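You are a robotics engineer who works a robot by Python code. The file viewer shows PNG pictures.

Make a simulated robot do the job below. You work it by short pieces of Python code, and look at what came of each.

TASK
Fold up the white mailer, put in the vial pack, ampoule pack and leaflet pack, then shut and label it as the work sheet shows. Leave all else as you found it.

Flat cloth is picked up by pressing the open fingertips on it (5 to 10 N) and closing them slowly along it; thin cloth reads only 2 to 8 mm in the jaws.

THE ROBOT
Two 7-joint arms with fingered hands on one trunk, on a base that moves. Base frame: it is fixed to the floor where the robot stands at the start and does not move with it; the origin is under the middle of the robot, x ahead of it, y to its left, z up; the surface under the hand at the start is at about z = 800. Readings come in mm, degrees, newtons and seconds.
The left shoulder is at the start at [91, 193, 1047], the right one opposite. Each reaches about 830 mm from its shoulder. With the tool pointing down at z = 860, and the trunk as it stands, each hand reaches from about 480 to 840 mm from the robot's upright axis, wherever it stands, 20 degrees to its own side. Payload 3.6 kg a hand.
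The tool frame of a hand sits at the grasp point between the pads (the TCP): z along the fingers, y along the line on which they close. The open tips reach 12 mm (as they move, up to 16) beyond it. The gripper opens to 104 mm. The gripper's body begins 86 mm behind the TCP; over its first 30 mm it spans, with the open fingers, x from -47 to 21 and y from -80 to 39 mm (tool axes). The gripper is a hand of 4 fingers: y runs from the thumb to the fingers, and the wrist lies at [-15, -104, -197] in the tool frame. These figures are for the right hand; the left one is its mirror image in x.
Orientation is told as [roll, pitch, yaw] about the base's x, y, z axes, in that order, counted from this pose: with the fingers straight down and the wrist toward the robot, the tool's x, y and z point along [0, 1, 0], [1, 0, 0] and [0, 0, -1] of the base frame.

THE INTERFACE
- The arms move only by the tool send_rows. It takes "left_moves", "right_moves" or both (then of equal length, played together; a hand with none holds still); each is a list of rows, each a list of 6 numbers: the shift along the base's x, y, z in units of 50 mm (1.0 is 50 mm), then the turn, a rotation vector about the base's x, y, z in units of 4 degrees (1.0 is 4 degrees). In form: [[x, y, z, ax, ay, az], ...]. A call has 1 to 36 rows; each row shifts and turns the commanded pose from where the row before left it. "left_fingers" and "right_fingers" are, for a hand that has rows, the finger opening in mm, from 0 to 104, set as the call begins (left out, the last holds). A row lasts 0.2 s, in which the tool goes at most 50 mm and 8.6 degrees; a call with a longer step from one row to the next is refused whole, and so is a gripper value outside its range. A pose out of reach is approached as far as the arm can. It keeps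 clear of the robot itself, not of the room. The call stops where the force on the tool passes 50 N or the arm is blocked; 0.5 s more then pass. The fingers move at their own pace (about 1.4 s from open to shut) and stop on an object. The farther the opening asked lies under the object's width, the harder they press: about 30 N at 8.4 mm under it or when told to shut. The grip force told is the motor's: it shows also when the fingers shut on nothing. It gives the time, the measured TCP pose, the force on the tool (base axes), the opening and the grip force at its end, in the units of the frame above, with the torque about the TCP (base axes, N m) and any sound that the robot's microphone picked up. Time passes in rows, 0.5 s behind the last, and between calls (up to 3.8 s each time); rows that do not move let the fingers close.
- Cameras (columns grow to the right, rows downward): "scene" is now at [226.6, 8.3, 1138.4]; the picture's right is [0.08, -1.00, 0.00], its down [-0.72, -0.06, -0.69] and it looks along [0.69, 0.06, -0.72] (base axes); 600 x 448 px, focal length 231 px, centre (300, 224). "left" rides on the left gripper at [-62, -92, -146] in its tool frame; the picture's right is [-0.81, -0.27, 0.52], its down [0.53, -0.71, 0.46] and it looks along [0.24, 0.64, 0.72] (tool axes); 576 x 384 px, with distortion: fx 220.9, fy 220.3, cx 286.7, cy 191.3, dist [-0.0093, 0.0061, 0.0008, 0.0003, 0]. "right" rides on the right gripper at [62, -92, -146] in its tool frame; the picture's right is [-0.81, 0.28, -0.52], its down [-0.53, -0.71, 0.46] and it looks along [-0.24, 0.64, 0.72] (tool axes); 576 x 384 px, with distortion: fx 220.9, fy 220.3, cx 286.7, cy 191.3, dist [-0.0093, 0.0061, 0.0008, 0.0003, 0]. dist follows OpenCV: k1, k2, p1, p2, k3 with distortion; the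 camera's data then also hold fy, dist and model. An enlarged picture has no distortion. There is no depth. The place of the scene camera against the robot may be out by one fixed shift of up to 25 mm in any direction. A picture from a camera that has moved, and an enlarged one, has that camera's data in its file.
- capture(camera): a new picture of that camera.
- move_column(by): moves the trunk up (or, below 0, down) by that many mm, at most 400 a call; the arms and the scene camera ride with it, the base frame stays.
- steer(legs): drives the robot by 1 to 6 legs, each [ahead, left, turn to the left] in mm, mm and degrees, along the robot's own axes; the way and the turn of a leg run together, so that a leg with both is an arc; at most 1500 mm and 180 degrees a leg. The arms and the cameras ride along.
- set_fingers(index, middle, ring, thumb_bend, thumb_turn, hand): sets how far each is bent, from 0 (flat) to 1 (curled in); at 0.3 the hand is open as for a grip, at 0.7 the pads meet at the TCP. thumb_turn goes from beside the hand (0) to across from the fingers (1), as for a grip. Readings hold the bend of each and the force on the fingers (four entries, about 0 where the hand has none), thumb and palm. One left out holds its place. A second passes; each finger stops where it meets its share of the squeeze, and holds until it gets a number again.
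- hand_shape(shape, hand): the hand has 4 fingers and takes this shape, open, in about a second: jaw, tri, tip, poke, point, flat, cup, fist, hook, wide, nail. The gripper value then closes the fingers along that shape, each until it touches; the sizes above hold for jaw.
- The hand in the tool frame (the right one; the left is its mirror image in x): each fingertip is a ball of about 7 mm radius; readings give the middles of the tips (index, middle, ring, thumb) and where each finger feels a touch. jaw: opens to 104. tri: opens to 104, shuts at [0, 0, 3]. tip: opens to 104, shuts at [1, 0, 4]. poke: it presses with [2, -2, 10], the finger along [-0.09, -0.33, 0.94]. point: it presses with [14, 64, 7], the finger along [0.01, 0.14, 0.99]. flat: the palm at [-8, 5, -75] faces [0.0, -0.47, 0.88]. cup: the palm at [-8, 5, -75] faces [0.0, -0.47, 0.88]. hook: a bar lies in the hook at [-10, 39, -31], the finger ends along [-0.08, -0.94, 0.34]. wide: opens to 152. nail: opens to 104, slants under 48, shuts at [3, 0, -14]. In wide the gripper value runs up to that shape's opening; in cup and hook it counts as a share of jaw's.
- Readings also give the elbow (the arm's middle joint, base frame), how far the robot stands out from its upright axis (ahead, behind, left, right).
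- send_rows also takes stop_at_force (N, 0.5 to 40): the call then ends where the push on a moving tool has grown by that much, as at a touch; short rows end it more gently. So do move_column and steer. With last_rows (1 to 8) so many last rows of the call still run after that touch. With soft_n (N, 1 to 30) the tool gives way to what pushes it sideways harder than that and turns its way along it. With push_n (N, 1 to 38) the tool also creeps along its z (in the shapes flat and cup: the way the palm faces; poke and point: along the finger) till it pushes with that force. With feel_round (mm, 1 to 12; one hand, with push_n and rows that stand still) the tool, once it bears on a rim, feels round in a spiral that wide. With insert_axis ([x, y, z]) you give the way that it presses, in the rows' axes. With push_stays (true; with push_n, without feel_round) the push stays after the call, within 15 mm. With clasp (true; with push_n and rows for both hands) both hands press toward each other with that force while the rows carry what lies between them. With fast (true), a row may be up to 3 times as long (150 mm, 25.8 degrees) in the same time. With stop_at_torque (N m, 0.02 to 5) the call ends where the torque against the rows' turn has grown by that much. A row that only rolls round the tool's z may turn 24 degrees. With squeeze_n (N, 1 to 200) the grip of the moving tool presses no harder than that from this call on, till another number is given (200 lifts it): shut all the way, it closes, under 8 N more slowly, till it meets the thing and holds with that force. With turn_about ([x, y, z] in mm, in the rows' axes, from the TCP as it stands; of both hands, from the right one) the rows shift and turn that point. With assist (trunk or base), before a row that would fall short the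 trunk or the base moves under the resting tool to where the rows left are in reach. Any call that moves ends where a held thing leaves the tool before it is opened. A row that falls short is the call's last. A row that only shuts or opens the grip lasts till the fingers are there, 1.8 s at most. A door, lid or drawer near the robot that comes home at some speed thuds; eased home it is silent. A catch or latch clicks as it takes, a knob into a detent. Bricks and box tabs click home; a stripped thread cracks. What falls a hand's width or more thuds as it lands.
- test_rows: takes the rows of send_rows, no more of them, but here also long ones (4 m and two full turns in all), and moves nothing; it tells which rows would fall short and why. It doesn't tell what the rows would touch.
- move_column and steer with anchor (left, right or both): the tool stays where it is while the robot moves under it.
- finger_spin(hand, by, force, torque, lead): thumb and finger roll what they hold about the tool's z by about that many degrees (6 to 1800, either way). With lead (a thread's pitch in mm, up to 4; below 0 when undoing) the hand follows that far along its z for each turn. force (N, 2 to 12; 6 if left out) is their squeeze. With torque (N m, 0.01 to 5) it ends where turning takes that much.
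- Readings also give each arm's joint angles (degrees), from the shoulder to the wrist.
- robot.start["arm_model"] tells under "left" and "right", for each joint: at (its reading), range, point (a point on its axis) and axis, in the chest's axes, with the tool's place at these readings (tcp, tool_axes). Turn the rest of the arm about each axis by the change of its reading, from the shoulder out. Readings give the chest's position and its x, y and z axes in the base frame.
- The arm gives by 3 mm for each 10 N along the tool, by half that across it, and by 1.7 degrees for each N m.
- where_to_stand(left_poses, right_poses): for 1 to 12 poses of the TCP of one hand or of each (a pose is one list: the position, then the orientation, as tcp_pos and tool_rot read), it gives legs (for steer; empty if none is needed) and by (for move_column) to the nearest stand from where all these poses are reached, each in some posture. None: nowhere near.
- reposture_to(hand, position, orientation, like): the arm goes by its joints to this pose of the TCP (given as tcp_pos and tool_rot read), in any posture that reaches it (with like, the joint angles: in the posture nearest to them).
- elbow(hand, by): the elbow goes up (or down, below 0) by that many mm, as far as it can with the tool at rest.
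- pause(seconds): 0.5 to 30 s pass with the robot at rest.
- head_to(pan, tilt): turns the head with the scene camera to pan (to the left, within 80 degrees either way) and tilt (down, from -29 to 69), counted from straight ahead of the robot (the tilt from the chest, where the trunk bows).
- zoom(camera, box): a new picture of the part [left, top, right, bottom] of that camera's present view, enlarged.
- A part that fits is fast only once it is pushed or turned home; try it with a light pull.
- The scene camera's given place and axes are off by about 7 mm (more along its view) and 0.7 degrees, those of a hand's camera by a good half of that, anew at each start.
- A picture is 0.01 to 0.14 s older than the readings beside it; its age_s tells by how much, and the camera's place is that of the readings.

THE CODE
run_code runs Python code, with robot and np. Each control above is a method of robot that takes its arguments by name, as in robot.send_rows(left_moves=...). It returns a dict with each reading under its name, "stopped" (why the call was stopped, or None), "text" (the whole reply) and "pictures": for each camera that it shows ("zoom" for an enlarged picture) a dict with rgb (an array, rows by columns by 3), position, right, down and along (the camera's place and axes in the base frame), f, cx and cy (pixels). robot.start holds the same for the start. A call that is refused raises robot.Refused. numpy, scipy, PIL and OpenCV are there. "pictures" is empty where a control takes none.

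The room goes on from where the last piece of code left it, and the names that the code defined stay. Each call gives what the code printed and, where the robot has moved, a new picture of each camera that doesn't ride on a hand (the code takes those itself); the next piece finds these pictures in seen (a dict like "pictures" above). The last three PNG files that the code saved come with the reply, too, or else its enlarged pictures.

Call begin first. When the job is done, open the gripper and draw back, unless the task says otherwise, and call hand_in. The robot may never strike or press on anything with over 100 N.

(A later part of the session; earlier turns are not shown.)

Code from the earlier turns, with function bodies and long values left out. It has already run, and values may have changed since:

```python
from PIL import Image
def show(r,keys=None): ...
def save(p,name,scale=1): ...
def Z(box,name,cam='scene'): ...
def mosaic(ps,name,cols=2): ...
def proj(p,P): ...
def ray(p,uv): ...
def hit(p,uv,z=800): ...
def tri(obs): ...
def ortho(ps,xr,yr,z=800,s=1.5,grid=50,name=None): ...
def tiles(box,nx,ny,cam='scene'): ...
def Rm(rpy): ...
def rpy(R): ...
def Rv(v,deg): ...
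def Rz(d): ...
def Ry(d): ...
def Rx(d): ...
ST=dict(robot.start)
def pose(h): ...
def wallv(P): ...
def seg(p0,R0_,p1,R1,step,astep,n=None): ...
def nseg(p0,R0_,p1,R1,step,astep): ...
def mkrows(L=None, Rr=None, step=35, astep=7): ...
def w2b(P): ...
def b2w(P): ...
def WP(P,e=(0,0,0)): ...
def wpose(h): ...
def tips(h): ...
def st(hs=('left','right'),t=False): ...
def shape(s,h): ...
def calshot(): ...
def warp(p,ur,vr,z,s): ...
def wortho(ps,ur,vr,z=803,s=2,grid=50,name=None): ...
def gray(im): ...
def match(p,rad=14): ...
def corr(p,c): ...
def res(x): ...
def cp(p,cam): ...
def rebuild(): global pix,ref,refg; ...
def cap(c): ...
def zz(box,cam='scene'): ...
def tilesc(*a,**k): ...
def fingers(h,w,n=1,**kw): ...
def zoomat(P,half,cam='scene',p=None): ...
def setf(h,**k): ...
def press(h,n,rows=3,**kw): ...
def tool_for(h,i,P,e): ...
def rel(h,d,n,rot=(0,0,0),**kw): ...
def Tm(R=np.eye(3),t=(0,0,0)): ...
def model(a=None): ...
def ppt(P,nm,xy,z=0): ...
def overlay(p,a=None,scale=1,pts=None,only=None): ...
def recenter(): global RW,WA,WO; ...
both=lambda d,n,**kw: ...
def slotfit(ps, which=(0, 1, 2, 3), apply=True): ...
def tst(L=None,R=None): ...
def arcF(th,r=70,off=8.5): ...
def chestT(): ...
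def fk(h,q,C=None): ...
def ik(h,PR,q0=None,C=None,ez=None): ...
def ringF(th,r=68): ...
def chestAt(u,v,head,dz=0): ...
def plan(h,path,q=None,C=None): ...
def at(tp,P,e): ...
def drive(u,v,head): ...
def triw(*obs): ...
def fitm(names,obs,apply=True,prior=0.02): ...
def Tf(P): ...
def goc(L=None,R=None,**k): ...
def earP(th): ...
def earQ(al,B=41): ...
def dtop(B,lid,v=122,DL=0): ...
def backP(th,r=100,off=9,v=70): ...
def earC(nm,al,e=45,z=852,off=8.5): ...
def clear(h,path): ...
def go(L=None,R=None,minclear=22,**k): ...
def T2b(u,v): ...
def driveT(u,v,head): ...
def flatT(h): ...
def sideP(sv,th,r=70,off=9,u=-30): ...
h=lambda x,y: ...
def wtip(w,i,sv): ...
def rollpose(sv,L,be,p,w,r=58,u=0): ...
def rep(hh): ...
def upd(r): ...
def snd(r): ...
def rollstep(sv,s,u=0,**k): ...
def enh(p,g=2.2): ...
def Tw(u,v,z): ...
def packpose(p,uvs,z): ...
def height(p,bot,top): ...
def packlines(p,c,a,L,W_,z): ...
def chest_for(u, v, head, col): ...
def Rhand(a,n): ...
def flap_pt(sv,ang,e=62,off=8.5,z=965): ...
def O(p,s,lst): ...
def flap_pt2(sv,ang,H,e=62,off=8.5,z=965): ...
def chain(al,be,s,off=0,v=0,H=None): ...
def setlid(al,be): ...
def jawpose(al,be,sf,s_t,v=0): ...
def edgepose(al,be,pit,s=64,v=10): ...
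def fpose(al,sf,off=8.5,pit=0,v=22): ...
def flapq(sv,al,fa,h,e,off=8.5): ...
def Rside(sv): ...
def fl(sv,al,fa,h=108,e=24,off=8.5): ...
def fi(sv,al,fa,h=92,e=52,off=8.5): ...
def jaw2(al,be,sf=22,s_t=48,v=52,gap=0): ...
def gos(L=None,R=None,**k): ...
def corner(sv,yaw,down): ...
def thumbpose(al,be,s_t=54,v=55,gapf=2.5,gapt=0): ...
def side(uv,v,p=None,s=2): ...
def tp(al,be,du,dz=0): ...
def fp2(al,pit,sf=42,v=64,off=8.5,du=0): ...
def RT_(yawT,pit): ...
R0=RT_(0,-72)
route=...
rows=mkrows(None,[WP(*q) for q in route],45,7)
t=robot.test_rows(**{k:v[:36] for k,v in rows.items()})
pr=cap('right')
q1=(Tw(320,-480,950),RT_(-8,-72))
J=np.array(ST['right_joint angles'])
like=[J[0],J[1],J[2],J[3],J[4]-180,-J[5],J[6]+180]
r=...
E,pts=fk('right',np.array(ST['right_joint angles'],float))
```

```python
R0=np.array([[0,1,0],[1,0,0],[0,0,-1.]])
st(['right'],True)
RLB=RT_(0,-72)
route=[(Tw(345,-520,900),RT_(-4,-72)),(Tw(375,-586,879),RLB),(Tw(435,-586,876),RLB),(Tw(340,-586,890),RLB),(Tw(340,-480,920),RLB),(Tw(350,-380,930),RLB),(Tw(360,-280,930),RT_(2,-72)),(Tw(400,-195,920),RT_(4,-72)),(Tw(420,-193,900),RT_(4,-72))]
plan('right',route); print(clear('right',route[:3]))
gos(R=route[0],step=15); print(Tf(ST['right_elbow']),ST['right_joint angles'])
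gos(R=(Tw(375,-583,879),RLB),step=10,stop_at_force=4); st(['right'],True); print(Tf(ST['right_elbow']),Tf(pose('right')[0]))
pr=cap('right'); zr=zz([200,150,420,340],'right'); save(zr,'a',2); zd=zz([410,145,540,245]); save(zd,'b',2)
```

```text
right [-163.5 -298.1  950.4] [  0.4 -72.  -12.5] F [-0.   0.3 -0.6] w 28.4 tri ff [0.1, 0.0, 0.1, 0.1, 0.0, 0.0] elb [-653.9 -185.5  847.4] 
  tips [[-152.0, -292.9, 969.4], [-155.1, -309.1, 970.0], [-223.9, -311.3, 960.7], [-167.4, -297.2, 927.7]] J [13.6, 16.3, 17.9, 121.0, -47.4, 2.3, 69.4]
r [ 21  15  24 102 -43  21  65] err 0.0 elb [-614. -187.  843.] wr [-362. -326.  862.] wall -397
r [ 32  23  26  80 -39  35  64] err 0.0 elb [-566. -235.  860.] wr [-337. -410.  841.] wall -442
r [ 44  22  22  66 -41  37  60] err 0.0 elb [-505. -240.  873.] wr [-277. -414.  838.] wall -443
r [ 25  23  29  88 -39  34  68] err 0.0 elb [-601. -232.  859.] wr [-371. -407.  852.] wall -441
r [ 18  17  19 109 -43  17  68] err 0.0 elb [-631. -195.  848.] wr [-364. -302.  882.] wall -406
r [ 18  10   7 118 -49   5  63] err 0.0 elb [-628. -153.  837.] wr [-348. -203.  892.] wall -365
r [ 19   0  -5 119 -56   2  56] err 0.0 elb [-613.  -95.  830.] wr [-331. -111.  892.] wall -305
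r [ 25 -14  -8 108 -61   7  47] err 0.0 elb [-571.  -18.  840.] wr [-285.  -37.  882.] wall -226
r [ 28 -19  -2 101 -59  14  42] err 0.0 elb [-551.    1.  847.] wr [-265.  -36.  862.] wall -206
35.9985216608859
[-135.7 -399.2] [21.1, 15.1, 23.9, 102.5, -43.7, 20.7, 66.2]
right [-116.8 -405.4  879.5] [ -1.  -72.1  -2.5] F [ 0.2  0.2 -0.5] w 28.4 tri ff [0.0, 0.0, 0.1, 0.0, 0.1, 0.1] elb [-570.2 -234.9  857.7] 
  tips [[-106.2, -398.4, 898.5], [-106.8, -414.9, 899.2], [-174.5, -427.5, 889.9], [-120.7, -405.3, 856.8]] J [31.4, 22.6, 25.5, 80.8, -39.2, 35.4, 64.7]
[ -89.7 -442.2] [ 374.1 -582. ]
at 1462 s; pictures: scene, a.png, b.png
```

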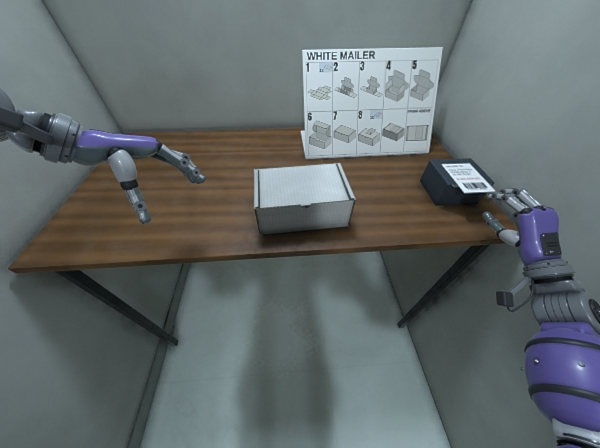

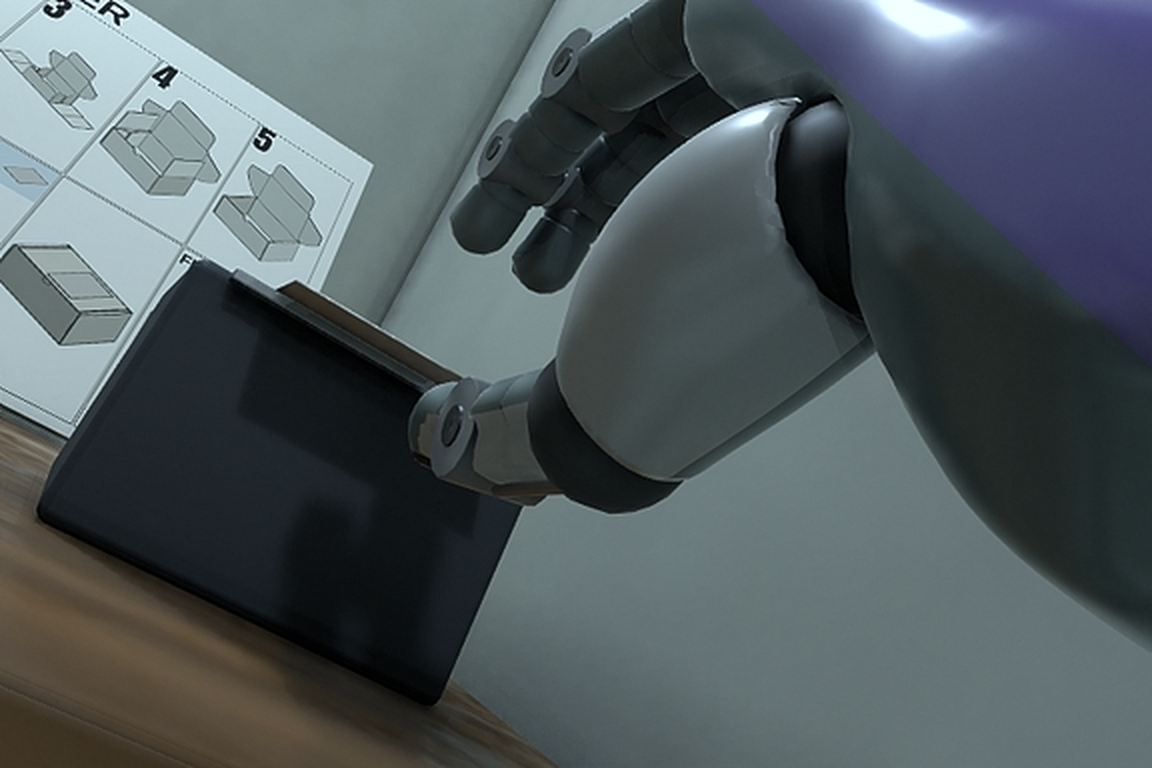

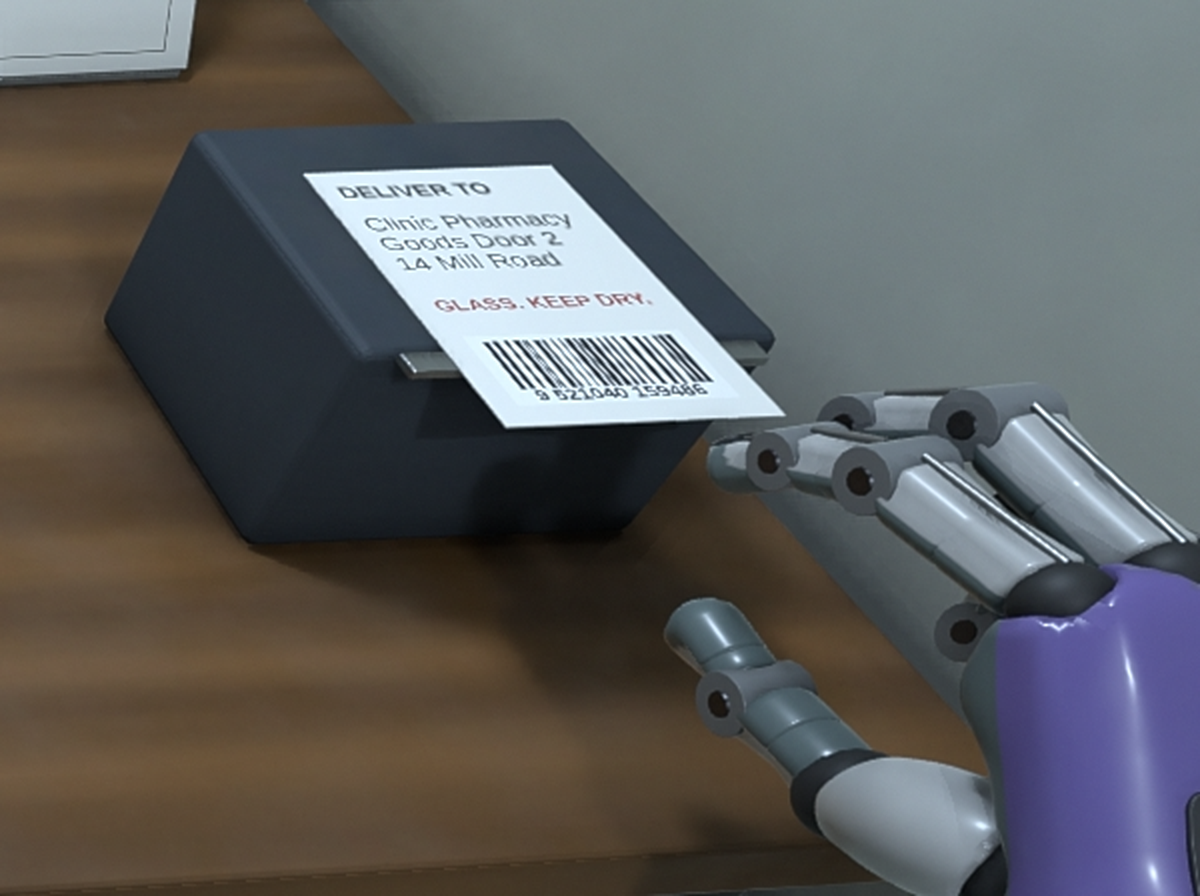

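```python
X,e=tri([(zr,np.array([294,281])/2),(zd,np.array([505,428])/2)]); print(Tf(X),X[2],e)
X2,e=tri([(zr,np.array([232,275])/2),(zd,np.array([412,377])/2)]); print('bar',Tf(X2),X2[2],e)
print('bottom',Tf(hit(zr,np.array([38,516])/2,800.5)),Tf(hit(zd,np.array([248,545])/2,800.5)))
RLB=RT_(0,-76)
goc(R=(Tw(400,-585,X[2]+1),RLB),step=8,stop_at_force=3); st(['right'])
goc(R=(Tw(Tf(X)[0]+10.5,-585,X[2]+1),RLB),step=4,stop_at_force=2); st(['right'],True); print(Tf(ST['right_elbow']),Tf(pose('right')[0]),[Tf(w2b(t)).round(0) for t in tips('right')])
zr=zz([200,150,420,340],'right'); save(zr,'a',2); zd=zz([410,145,540,245]); save(zd,'b',2)
```

```text
[ 426.3 -549.8] 872.4042250906276 [1.5953168533735294, 1.5953168533735849]
bar [ 450.3 -538.2] 870.2445155923923 [1.6494347927220934, 1.649434792722147]
bottom [ 446.4 -528.5] [ 458.8 -529.8]
right [ -91.1 -409.6  872.9] [  1.4 -75.6  -4.9] F [-0.4  0.5 -0.8] w 28.4 tri ff [0.0, 0.0, 0.1, 0.0, 0.0, 0.1] elb [-528.3 -227.2  857.9] 
right [ -53.4 -412.4  873.5] [ -0.7 -76.1  -3.3] F [ 0.8 -0.2  0.8] w 28.4 tri ff [0.0, 0.0, 0.1, 0.0, 0.0, 0.0] elb [-489.  -227.8  870.4] 
  tips [[-44.1, -405.5, 893.1], [-44.9, -422.0, 893.8], [-111.9, -434.0, 879.9], [-55.7, -412.3, 850.6]] J [47.2, 19.5, 25.5, 61.5, -40.2, 43.9, 55.5]
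[  -9.2 -429.7] [ 437.8 -584.8] [array([ 447., -577.]), array([ 447., -594.]), array([ 381., -610.]), array([ 435., -585.])]
at 1466 s; pictures: scene, a.png, b.png
```

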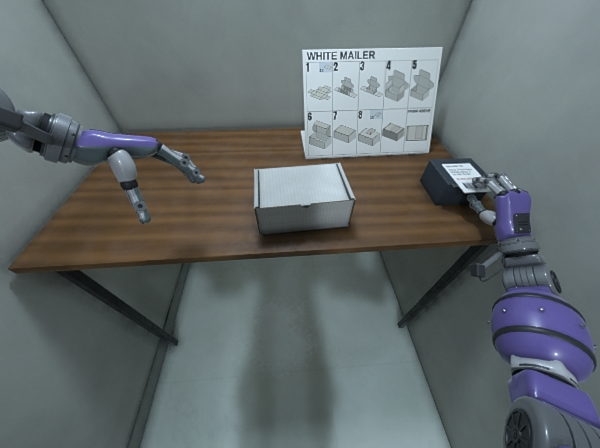

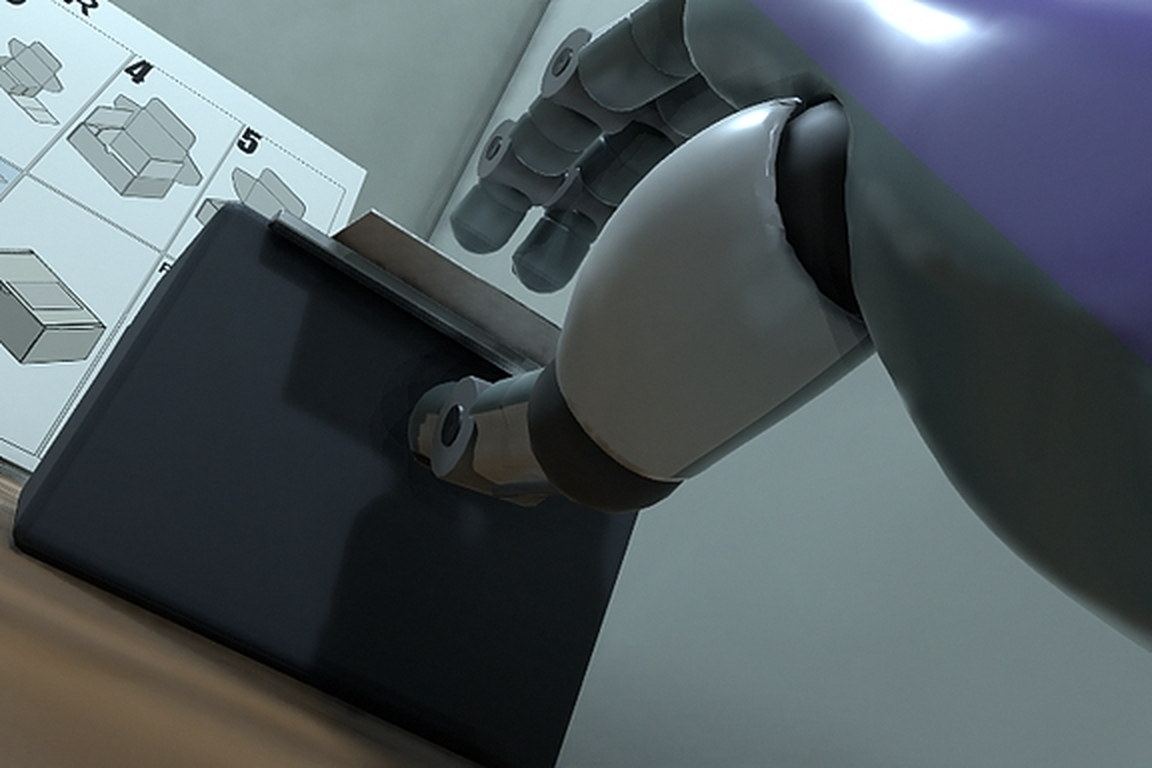

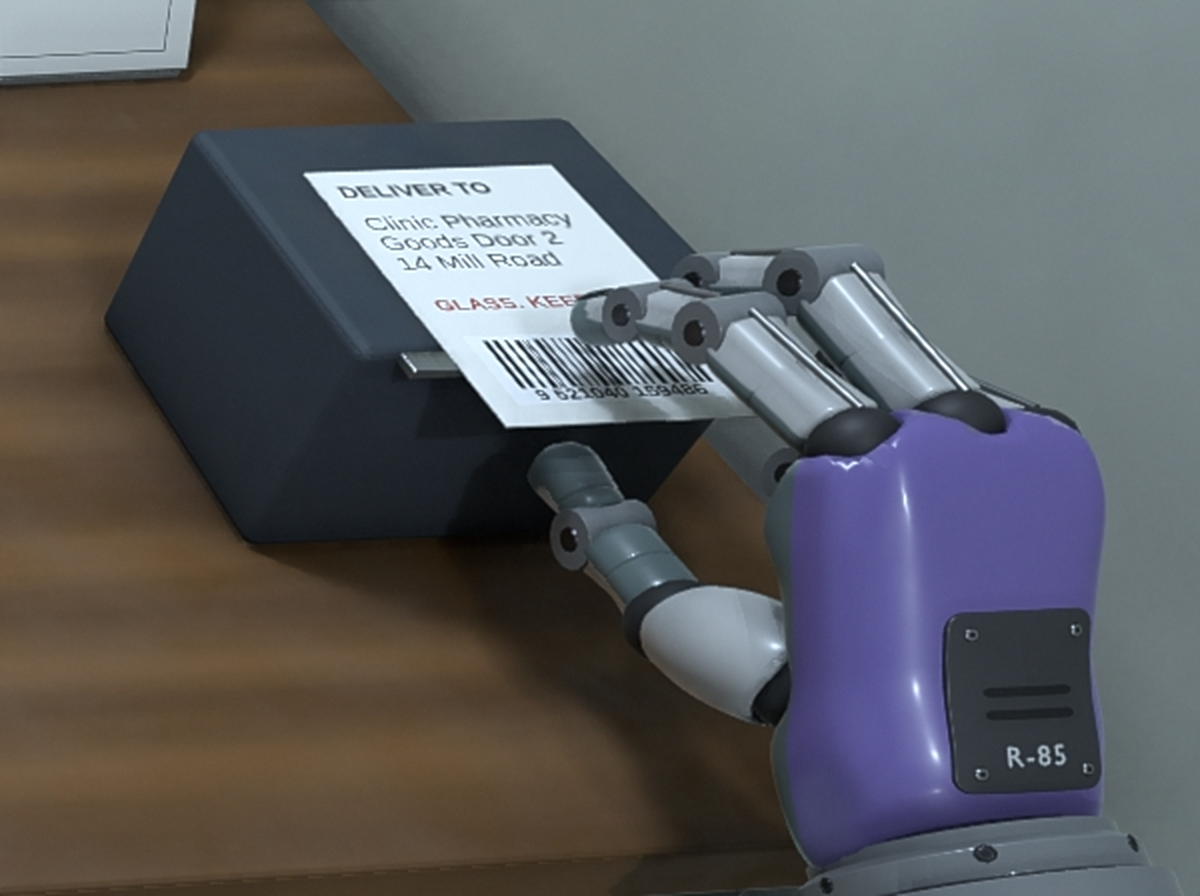

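```python
import inspect
st('r',True) if False else None
ps=cap('scene'); pr=cap('right'); pl=cap('left')
save(ps,'a.png',2); save(pr,'b.png',2); save(pl,'c.png',2)
```

```text
at 1466 s; pictures: a.png.png, b.png.png, c.png.png
```

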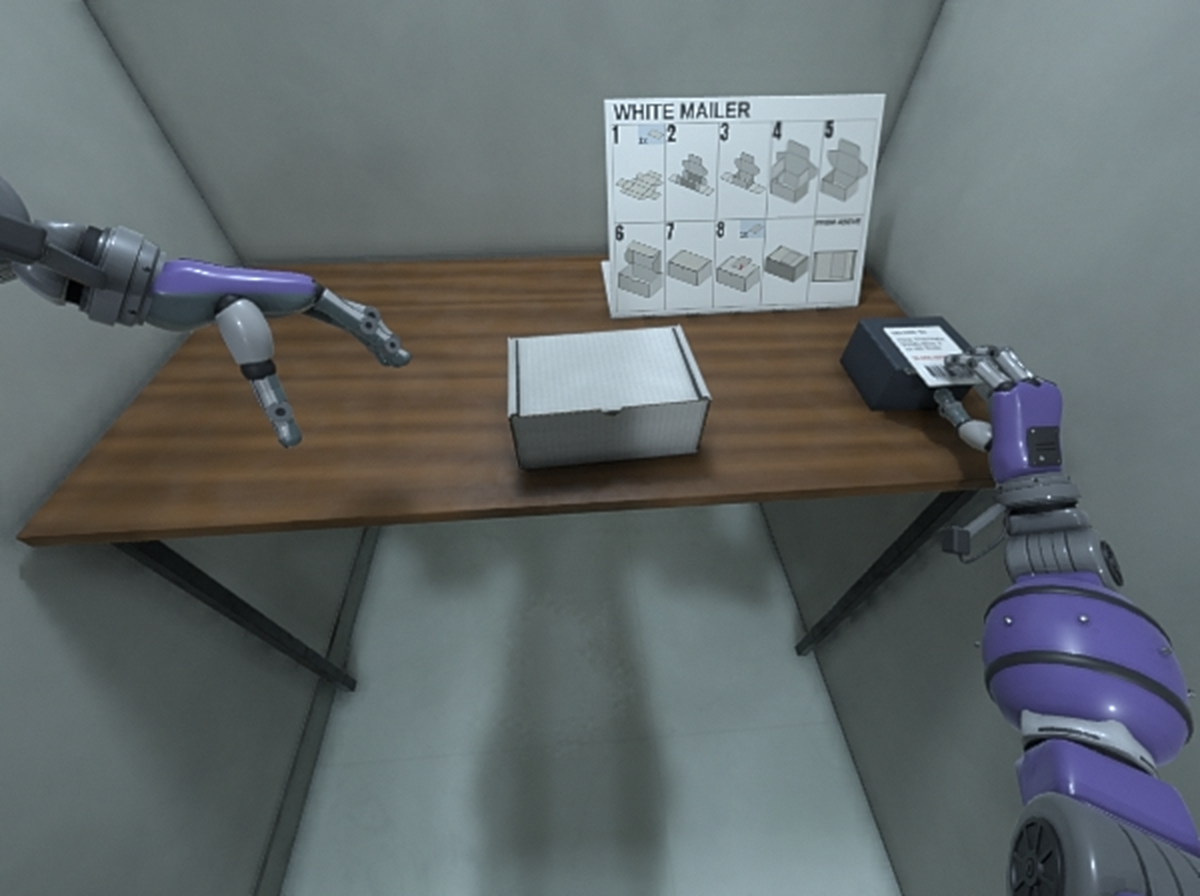

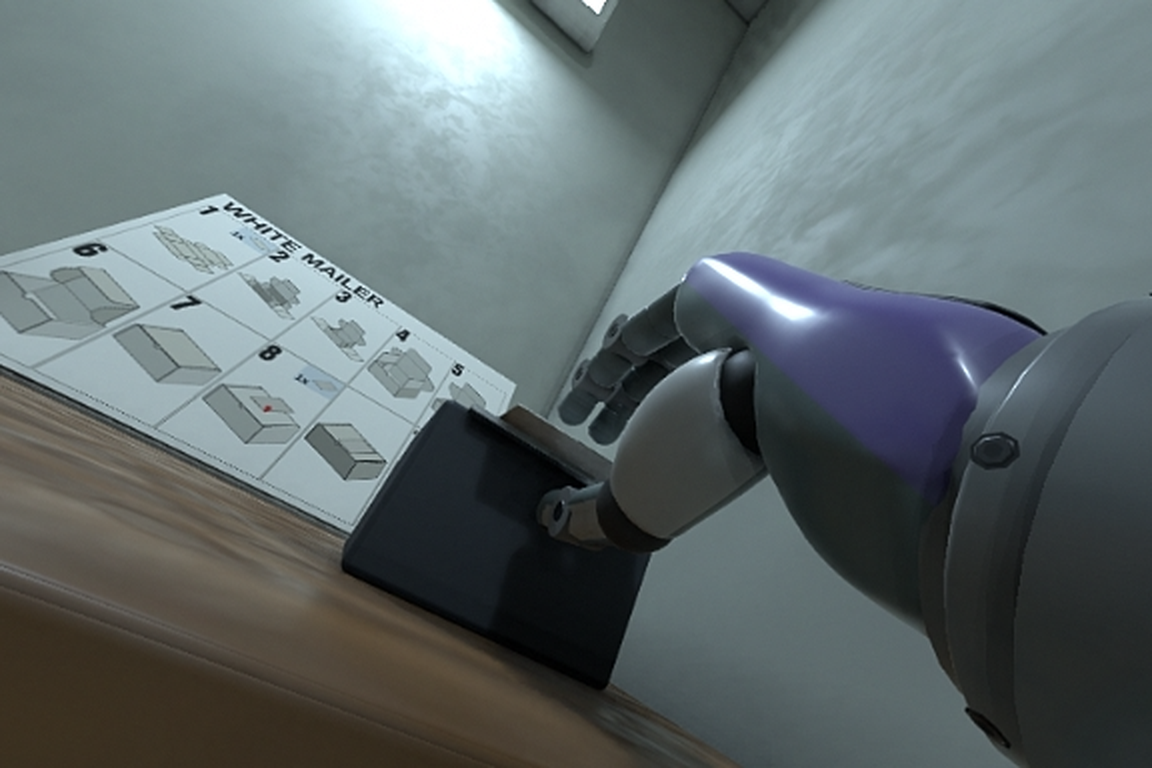

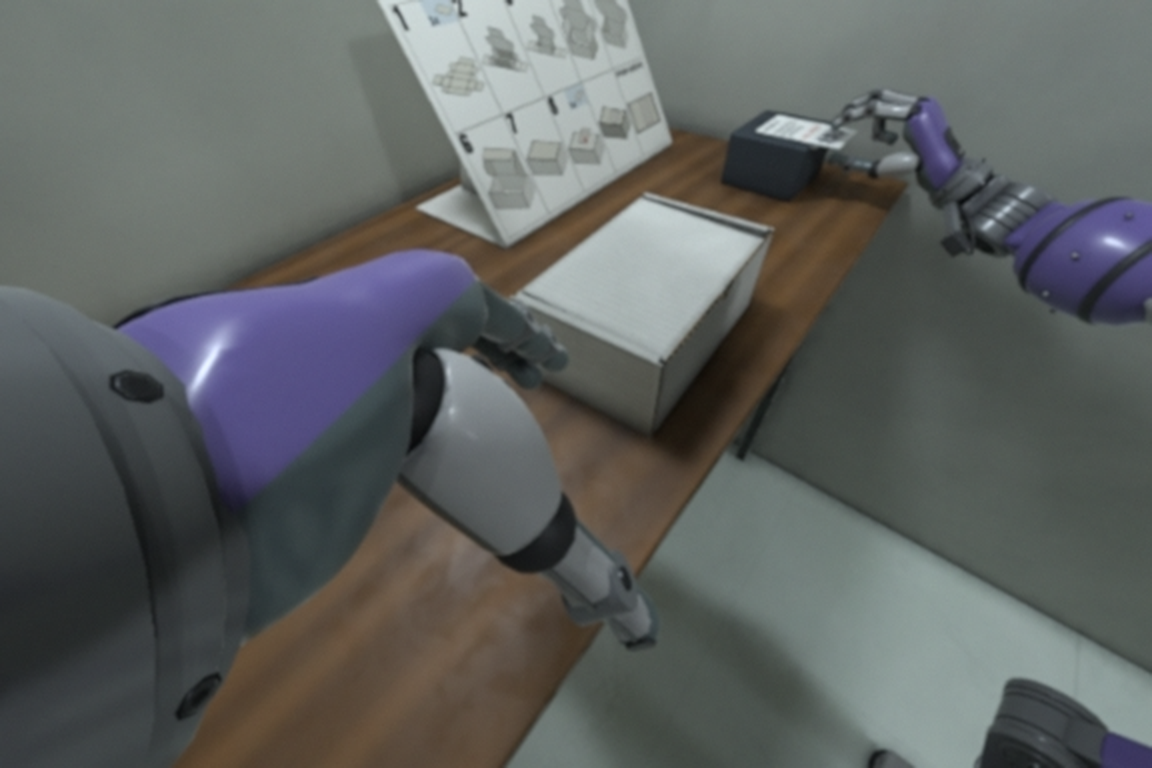

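```python
st(('right',),True)
P=Tw(440,-586,873)
z1=zoomat(P,48,'right'); z2=zoomat(P,48,'left'); z3=zoomat(P,50,'scene')
def mark(p,pts,col=(255,0,0),r=3):
    im=Image.fromarray(p['rgb'].copy()); from PIL import ImageDraw
    d=ImageDraw.Draw(im)
    for P_ in pts:
        uv=proj(p,w2b(P_))[0]; d.ellipse([uv[0]-r,uv[1]-r,uv[0]+r,uv[1]+r],outline=col)
    q=dict(p); q['rgb']=np.array(im); return q
pts=list(tips('right'))+[Tw(425,-548,873),Tw(425,-624,873),Tw(538,-548,873),Tw(538,-624,873)]
save(mark(z1,pts),'a',2); save(mark(z2,pts),'b',2); save(mark(z3,pts),'c',2)
```

```text
right [ -53.4 -412.4  873.5] [ -0.7 -76.1  -3.3] F [ 0.8 -0.2  0.8] w 28.4 tri ff [0.0, 0.0, 0.1, 0.0, 0.0, 0.0] elb [-489.  -227.8  870.4] 
  tips [[-44.1, -405.5, 893.1], [-44.9, -422.0, 893.8], [-111.9, -434.0, 879.9], [-55.7, -412.3, 850.6]] J [47.2, 19.5, 25.5, 61.5, -40.2, 43.9, 55.5]
at 1466 s; pictures: a.png, b.png, c.png
```

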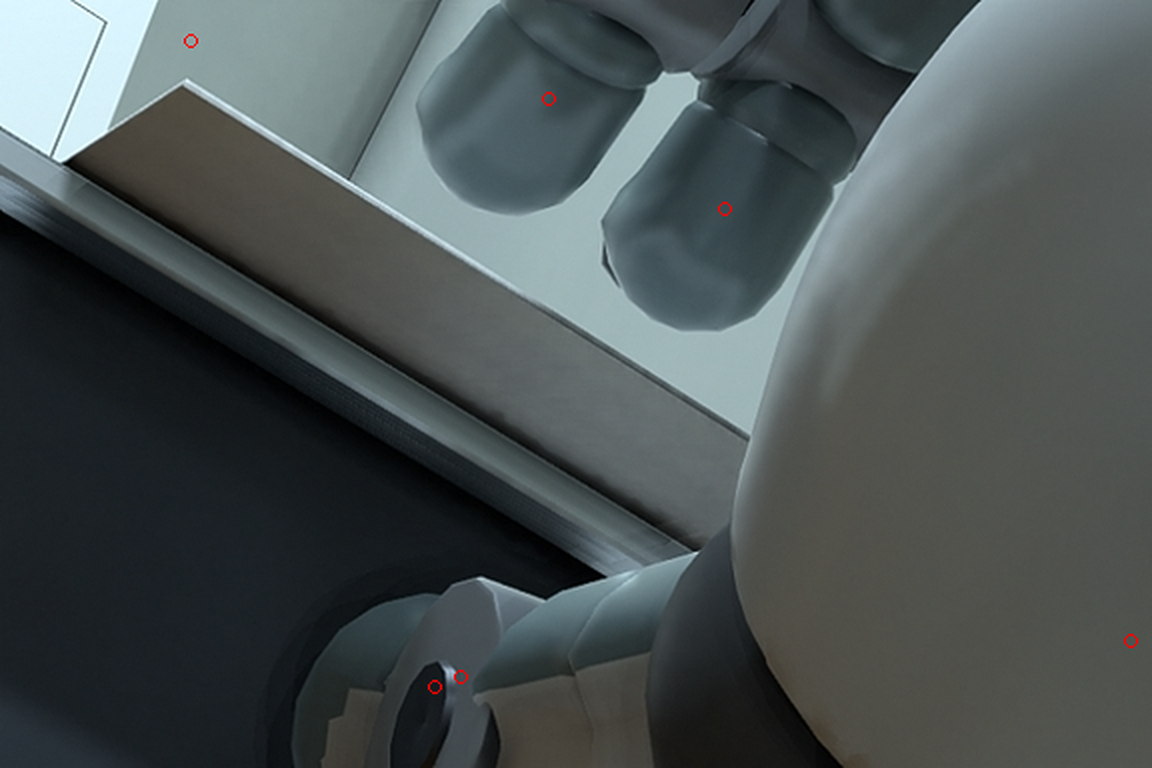

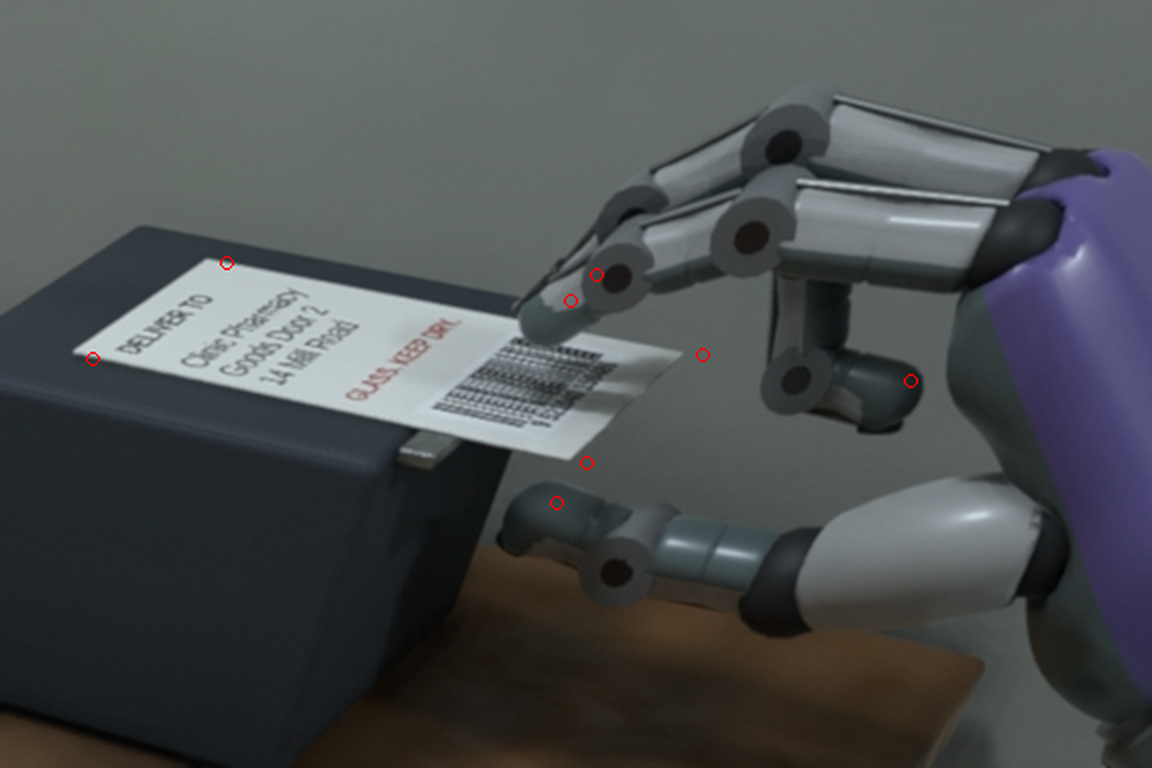

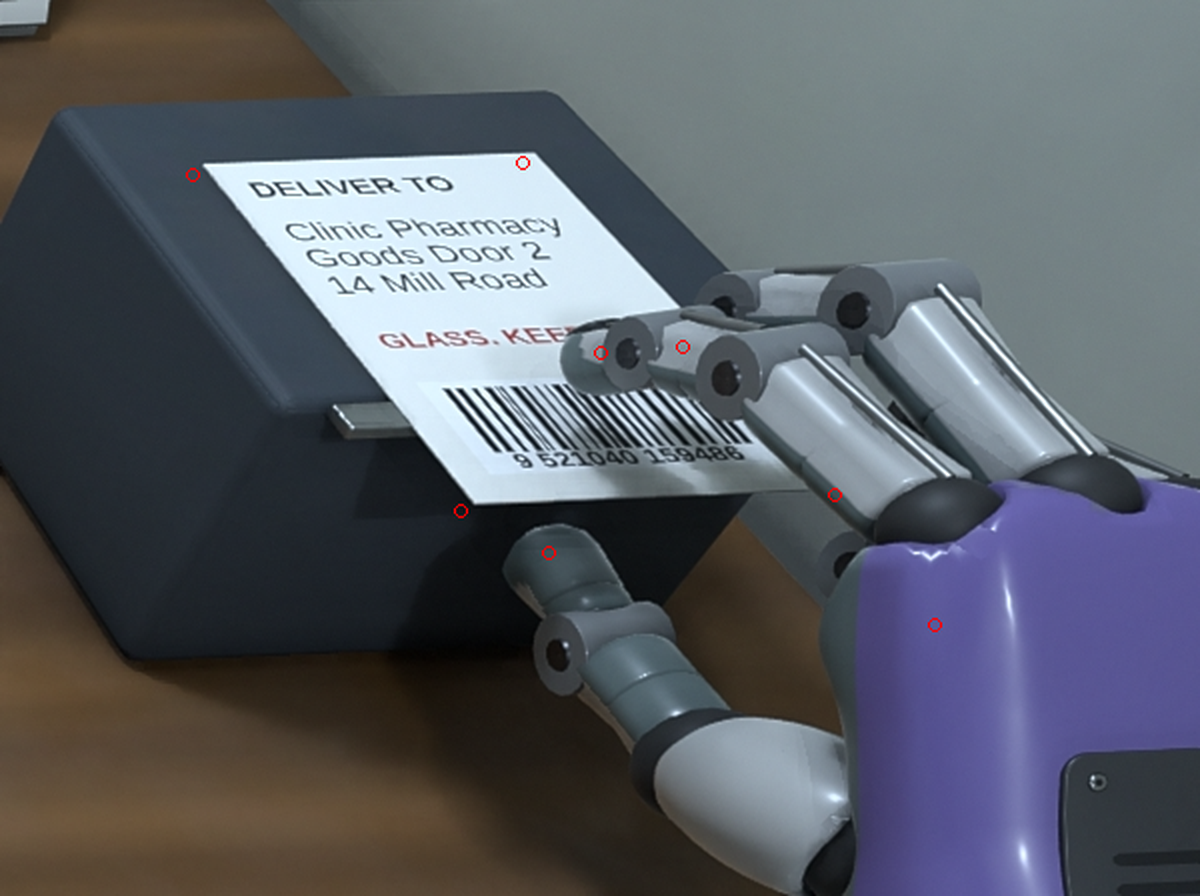

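```python
def W2T(P): 
    return np.array(Tf(w2b(np.array(P,float)))).round(1)
h2=lambda x,y:(x/2,y/2)
for nm,obs in [('FL all',[(z1,h2(185,80)),(z2,h2(569,460)),(z3,h2(473,503))]),
               ('FL l+s',[(z2,h2(569,460)),(z3,h2(473,503))]),
               ('FL r+s',[(z1,h2(185,80)),(z3,h2(473,503))]),
               ('FL r+l',[(z1,h2(185,80)),(z2,h2(569,460))]),
               ('BL',[(z2,h2(74,352)),(z3,h2(203,164))]),
               ('BR',[(z2,h2(207,259)),(z3,h2(536,152))]),
               ('bar',[(z2,h2(433,457)),(z3,h2(348,428))]),
               ('thumbend',[(z2,h2(499,540)),(z3,h2(505,572))]),
               ]:
    X,e=triw(*obs); print(nm,W2T(X),X[2],e)
print([W2T(t) for t in tips('right')])
```

```text
FL all [ 428.6 -550.7] 872.3 [1.2 1.  1.9]
FL l+s [ 430.3 -555.1] 870.2 [0.3 0.3]
FL r+s [ 427.2 -550.4] 872.4 [1.4 1.4]
FL r+l [ 429.3 -549.6] 872.4 [0. 0.]
BL [ 545.4 -555. ] 870.9 [0.1 0.1]
BR [ 546.3 -633.4] 870.1 [0. 0.]
bar [ 455.  -542.7] 869.6 [0.2 0.2]
thumbend [ 444.9 -588. ] 838.1 [1.1 1.1]
[array([ 446.6, -577.3]), array([ 446.9, -593.8]), array([ 380.9, -610.2]), array([ 435.4, -584.9])]
at 1466 s; pictures: none, as the robot has not moved
```

```python
r=fingers('right',0,4,squeeze_n=12); print(r['text'][:1500])
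st(('right',),True)
P=Tw(440,-586,873)
z1=zoomat(P,48,'right'); z2=zoomat(P,48,'left'); z3=zoomat(P,50,'scene')
save(z1,'a',2); save(z2,'b',2); save(z3,'c',2)
```

```text
clock: 1467.9
left_tcp_pos: [337.4, 137.5, 960.2]
left_tool_rot: [-30.0, -0.3, -21.5]
left_contact_force: [-0.4, -0.1, 0.0]
left_mean force: [0.13, -0.02, -0.08]
left_torque: [-0.02, 0.02, 0.04]
left_gripper_width: 101.1
left_grip_force: 0.1
left_shape: jaw
left_bend: [0.31, 0.3, 0.3, 0.3, 0.97]
left_finger forces: [0.1, 0.0, 0.0, 0.0, 0.0, 0.0]
left_fingertips: [[-5.8, 58.0, 2.8], [10.3, 59.6, 4.3], [27.8, 59.7, -0.4], [-1.6, -58.4, 1.3]]
left_joint angles: [76.3, 58.6, -32.7, 98.0, 98.4, -72.1, 6.0]
left_elbow: [13.0, 331.5, 1032.9]
right_tcp_pos: [549.6, -481.6, 874.6]
right_tool_rot: [-0.8, -76.3, 12.4]
right_contact_force: [1.9, 1.0, 2.4]
right_mean force: [0.67, -0.02, 1.52]
right_torque: [-0.01, -0.05, 0.0]
right_gripper_width: 0.0
right_grip_force: 11.6
right_shape: tri
right_bend: [0.7, 0.7, 0.99, 0.7, 1.0]
right_finger forces: [5.8, 6.4, 0.0, 0.0, 9.5, 0.1]
right_fingertips: [[9.4, 6.6, 2.8], [-9.7, 7.0, 4.9], [-24.6, -7.6, -62.1], [0.6, -3.2, 1.3]]
right_touch: [[9.1, 2.1, 5.1], [-8.8, 2.1, 4.9], -, [0.0, 0.9, 0.9]]
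right_joint angles: [47.3, 19.5, 25.5, 61.4, -40.2, 43.9, 55.4]
right_elbow: [80.3, -422.2, 870.4]
right joints allow a turn about the tool's z of: [300.0, -220.0]
trunk travel left (down, up): [-374.0, 162.0]
robot x, y, heading: [-145.5, -144.4, 7.9]
stands out: [658.0, 266.0, 526.0, 515.0]
chest position: [-88.2, -135.3, 1152.0]
chest axes: [[0.8563, 0.1194, -0.5026], [-0.1382, 0.9904, -0.0001], [0.4977, 0.0696, 0.8645]]
head pan, tilt: [0.0, 48.1]
s
right [ -53.7 -413.   874.6] [ -0.8 -76.3  -3.4] F [2.1 0.4 2.4] w 0.0 tri ff [5.8, 6.4, 0.0, 0.0, 9.5, 0.1] elb [-489.  -227.8  870.4] 
  tips [[-48.8, -403.9, 880.3], [-48.0, -423.1, 880.3], [-117.5, -432.9, 882.0], [-53.2, -412.4, 871.2]] J [47.3, 19.5, 25.5, 61.4, -40.2, 43.9, 55.4]
at 1468 s; pictures: scene, a.png, b.png, c.png
```

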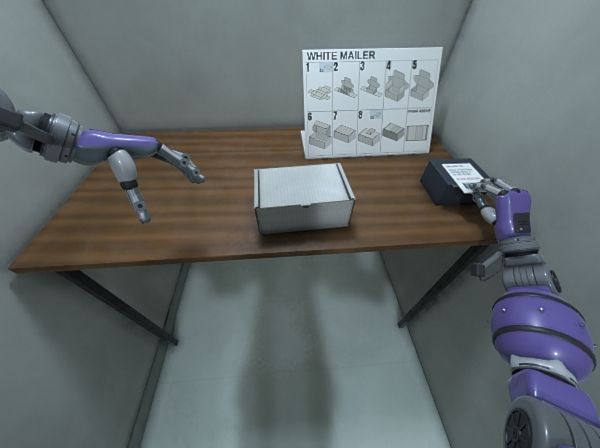

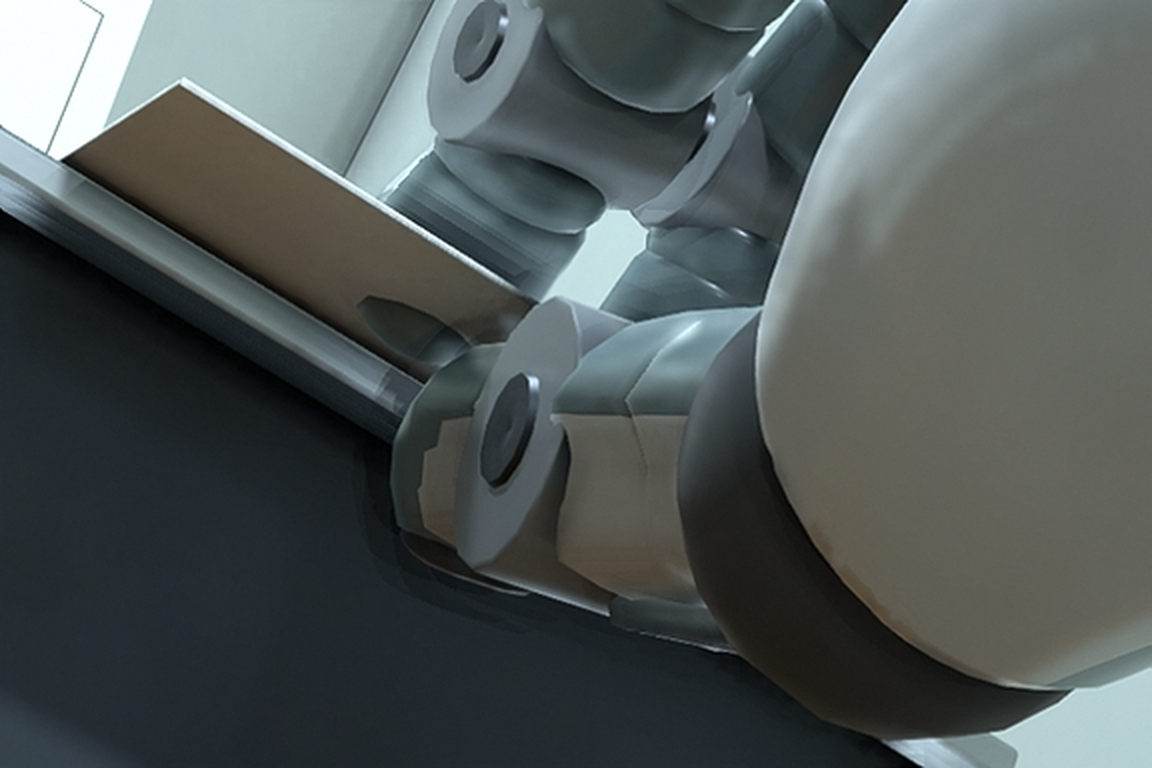

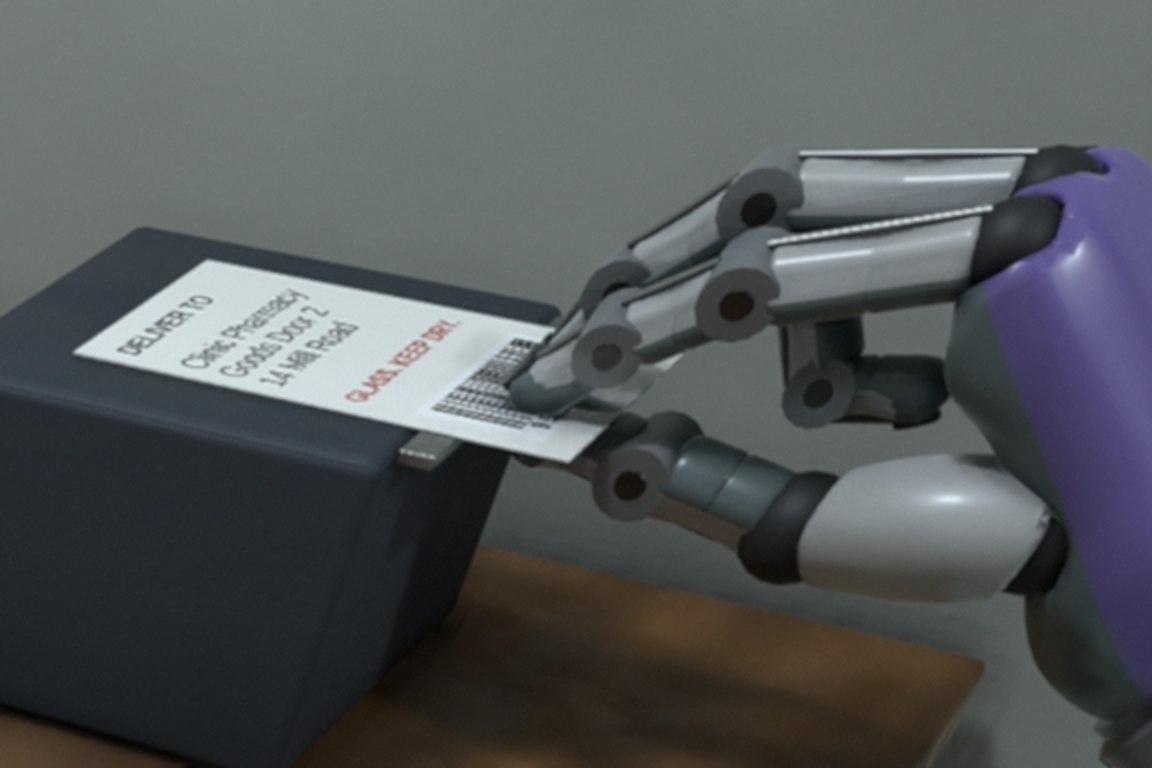

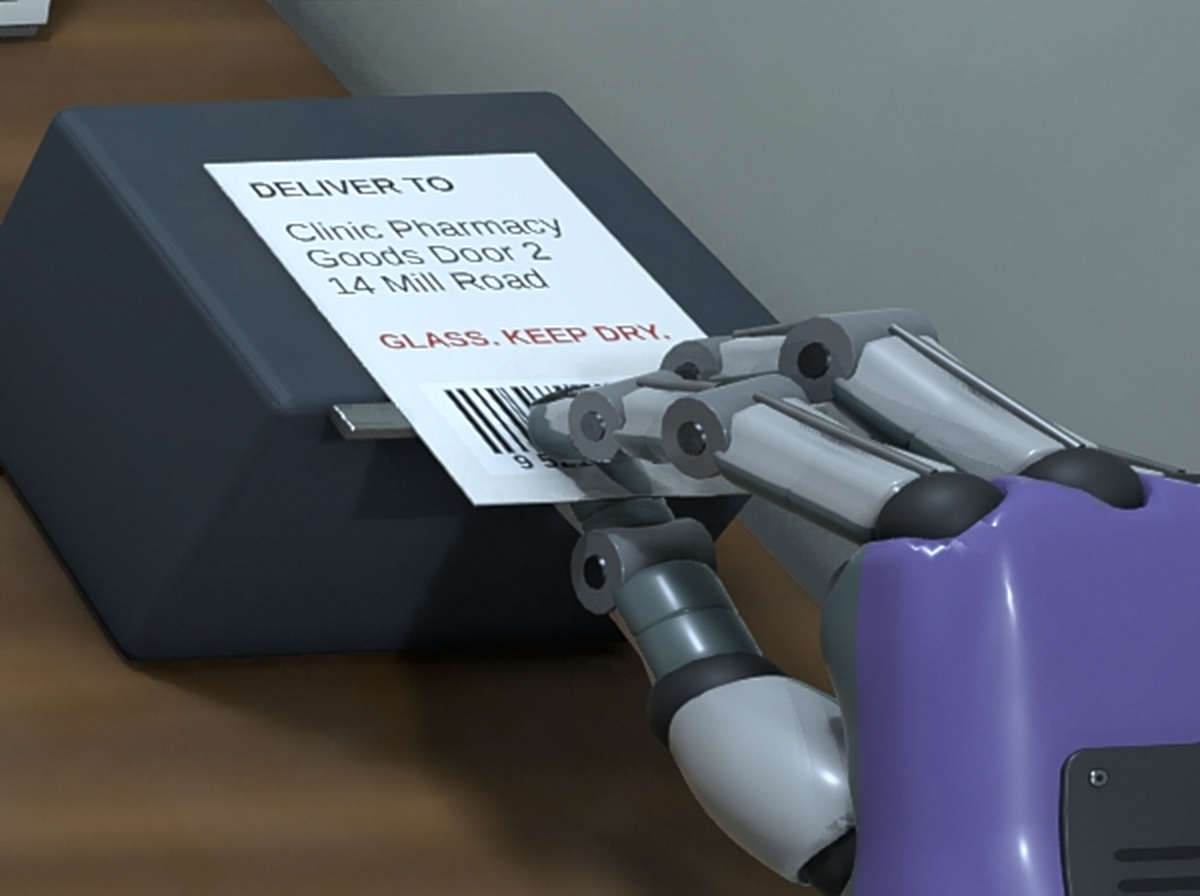

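```python
uT=Tw(1,0,0)-Tw(0,0,0); vT=Tw(0,1,0)-Tw(0,0,0); print(uT,vT)
LAB0=dict(pose=wpose('right'),z1=z1,z2=z2,z3=z3)
for i in range(3):
    r=rel('right',-uT*5+[0,0,0.3],3,stop_at_force=10); st(('right',))
    if r['stopped']: break
z1=zoomat(P,48,'right'); z2=zoomat(P,48,'left'); z3=zoomat(P,50,'scene')
save(z1,'a',2); save(z2,'b',2); save(z3,'c',2)
```

```text
[ 1.  -0.1  0. ] [0.1 1.  0. ]
right [ -54.9 -412.6  874.6] [ -0.9 -76.   -3.2] F [10.7 -1.8  2.6] w 0.0 tri ff [5.5, 5.8, 0.1, 0.0, 8.8, 0.0] elb [-488.1 -228.7  869.4] 
right [ -60.1 -412.6  874.5] [ -0.8 -75.9  -3.3] F [10.9 -0.6  1.2] w 0.0 tri ff [5.2, 5.6, 0.0, 0.1, 8.9, 0.1] elb [-496.1 -232.   869.7] 
right [ -64.3 -412.5  874.8] [ -0.9 -75.9  -3.2] F [10.9 -0.9  1.6] w 0.0 tri ff [5.4, 5.5, 0.0, 0.1, 9.0, 0.1] elb [-502.2 -227.7  867.2]
at 1471 s; pictures: scene, a.png, b.png, c.png
```

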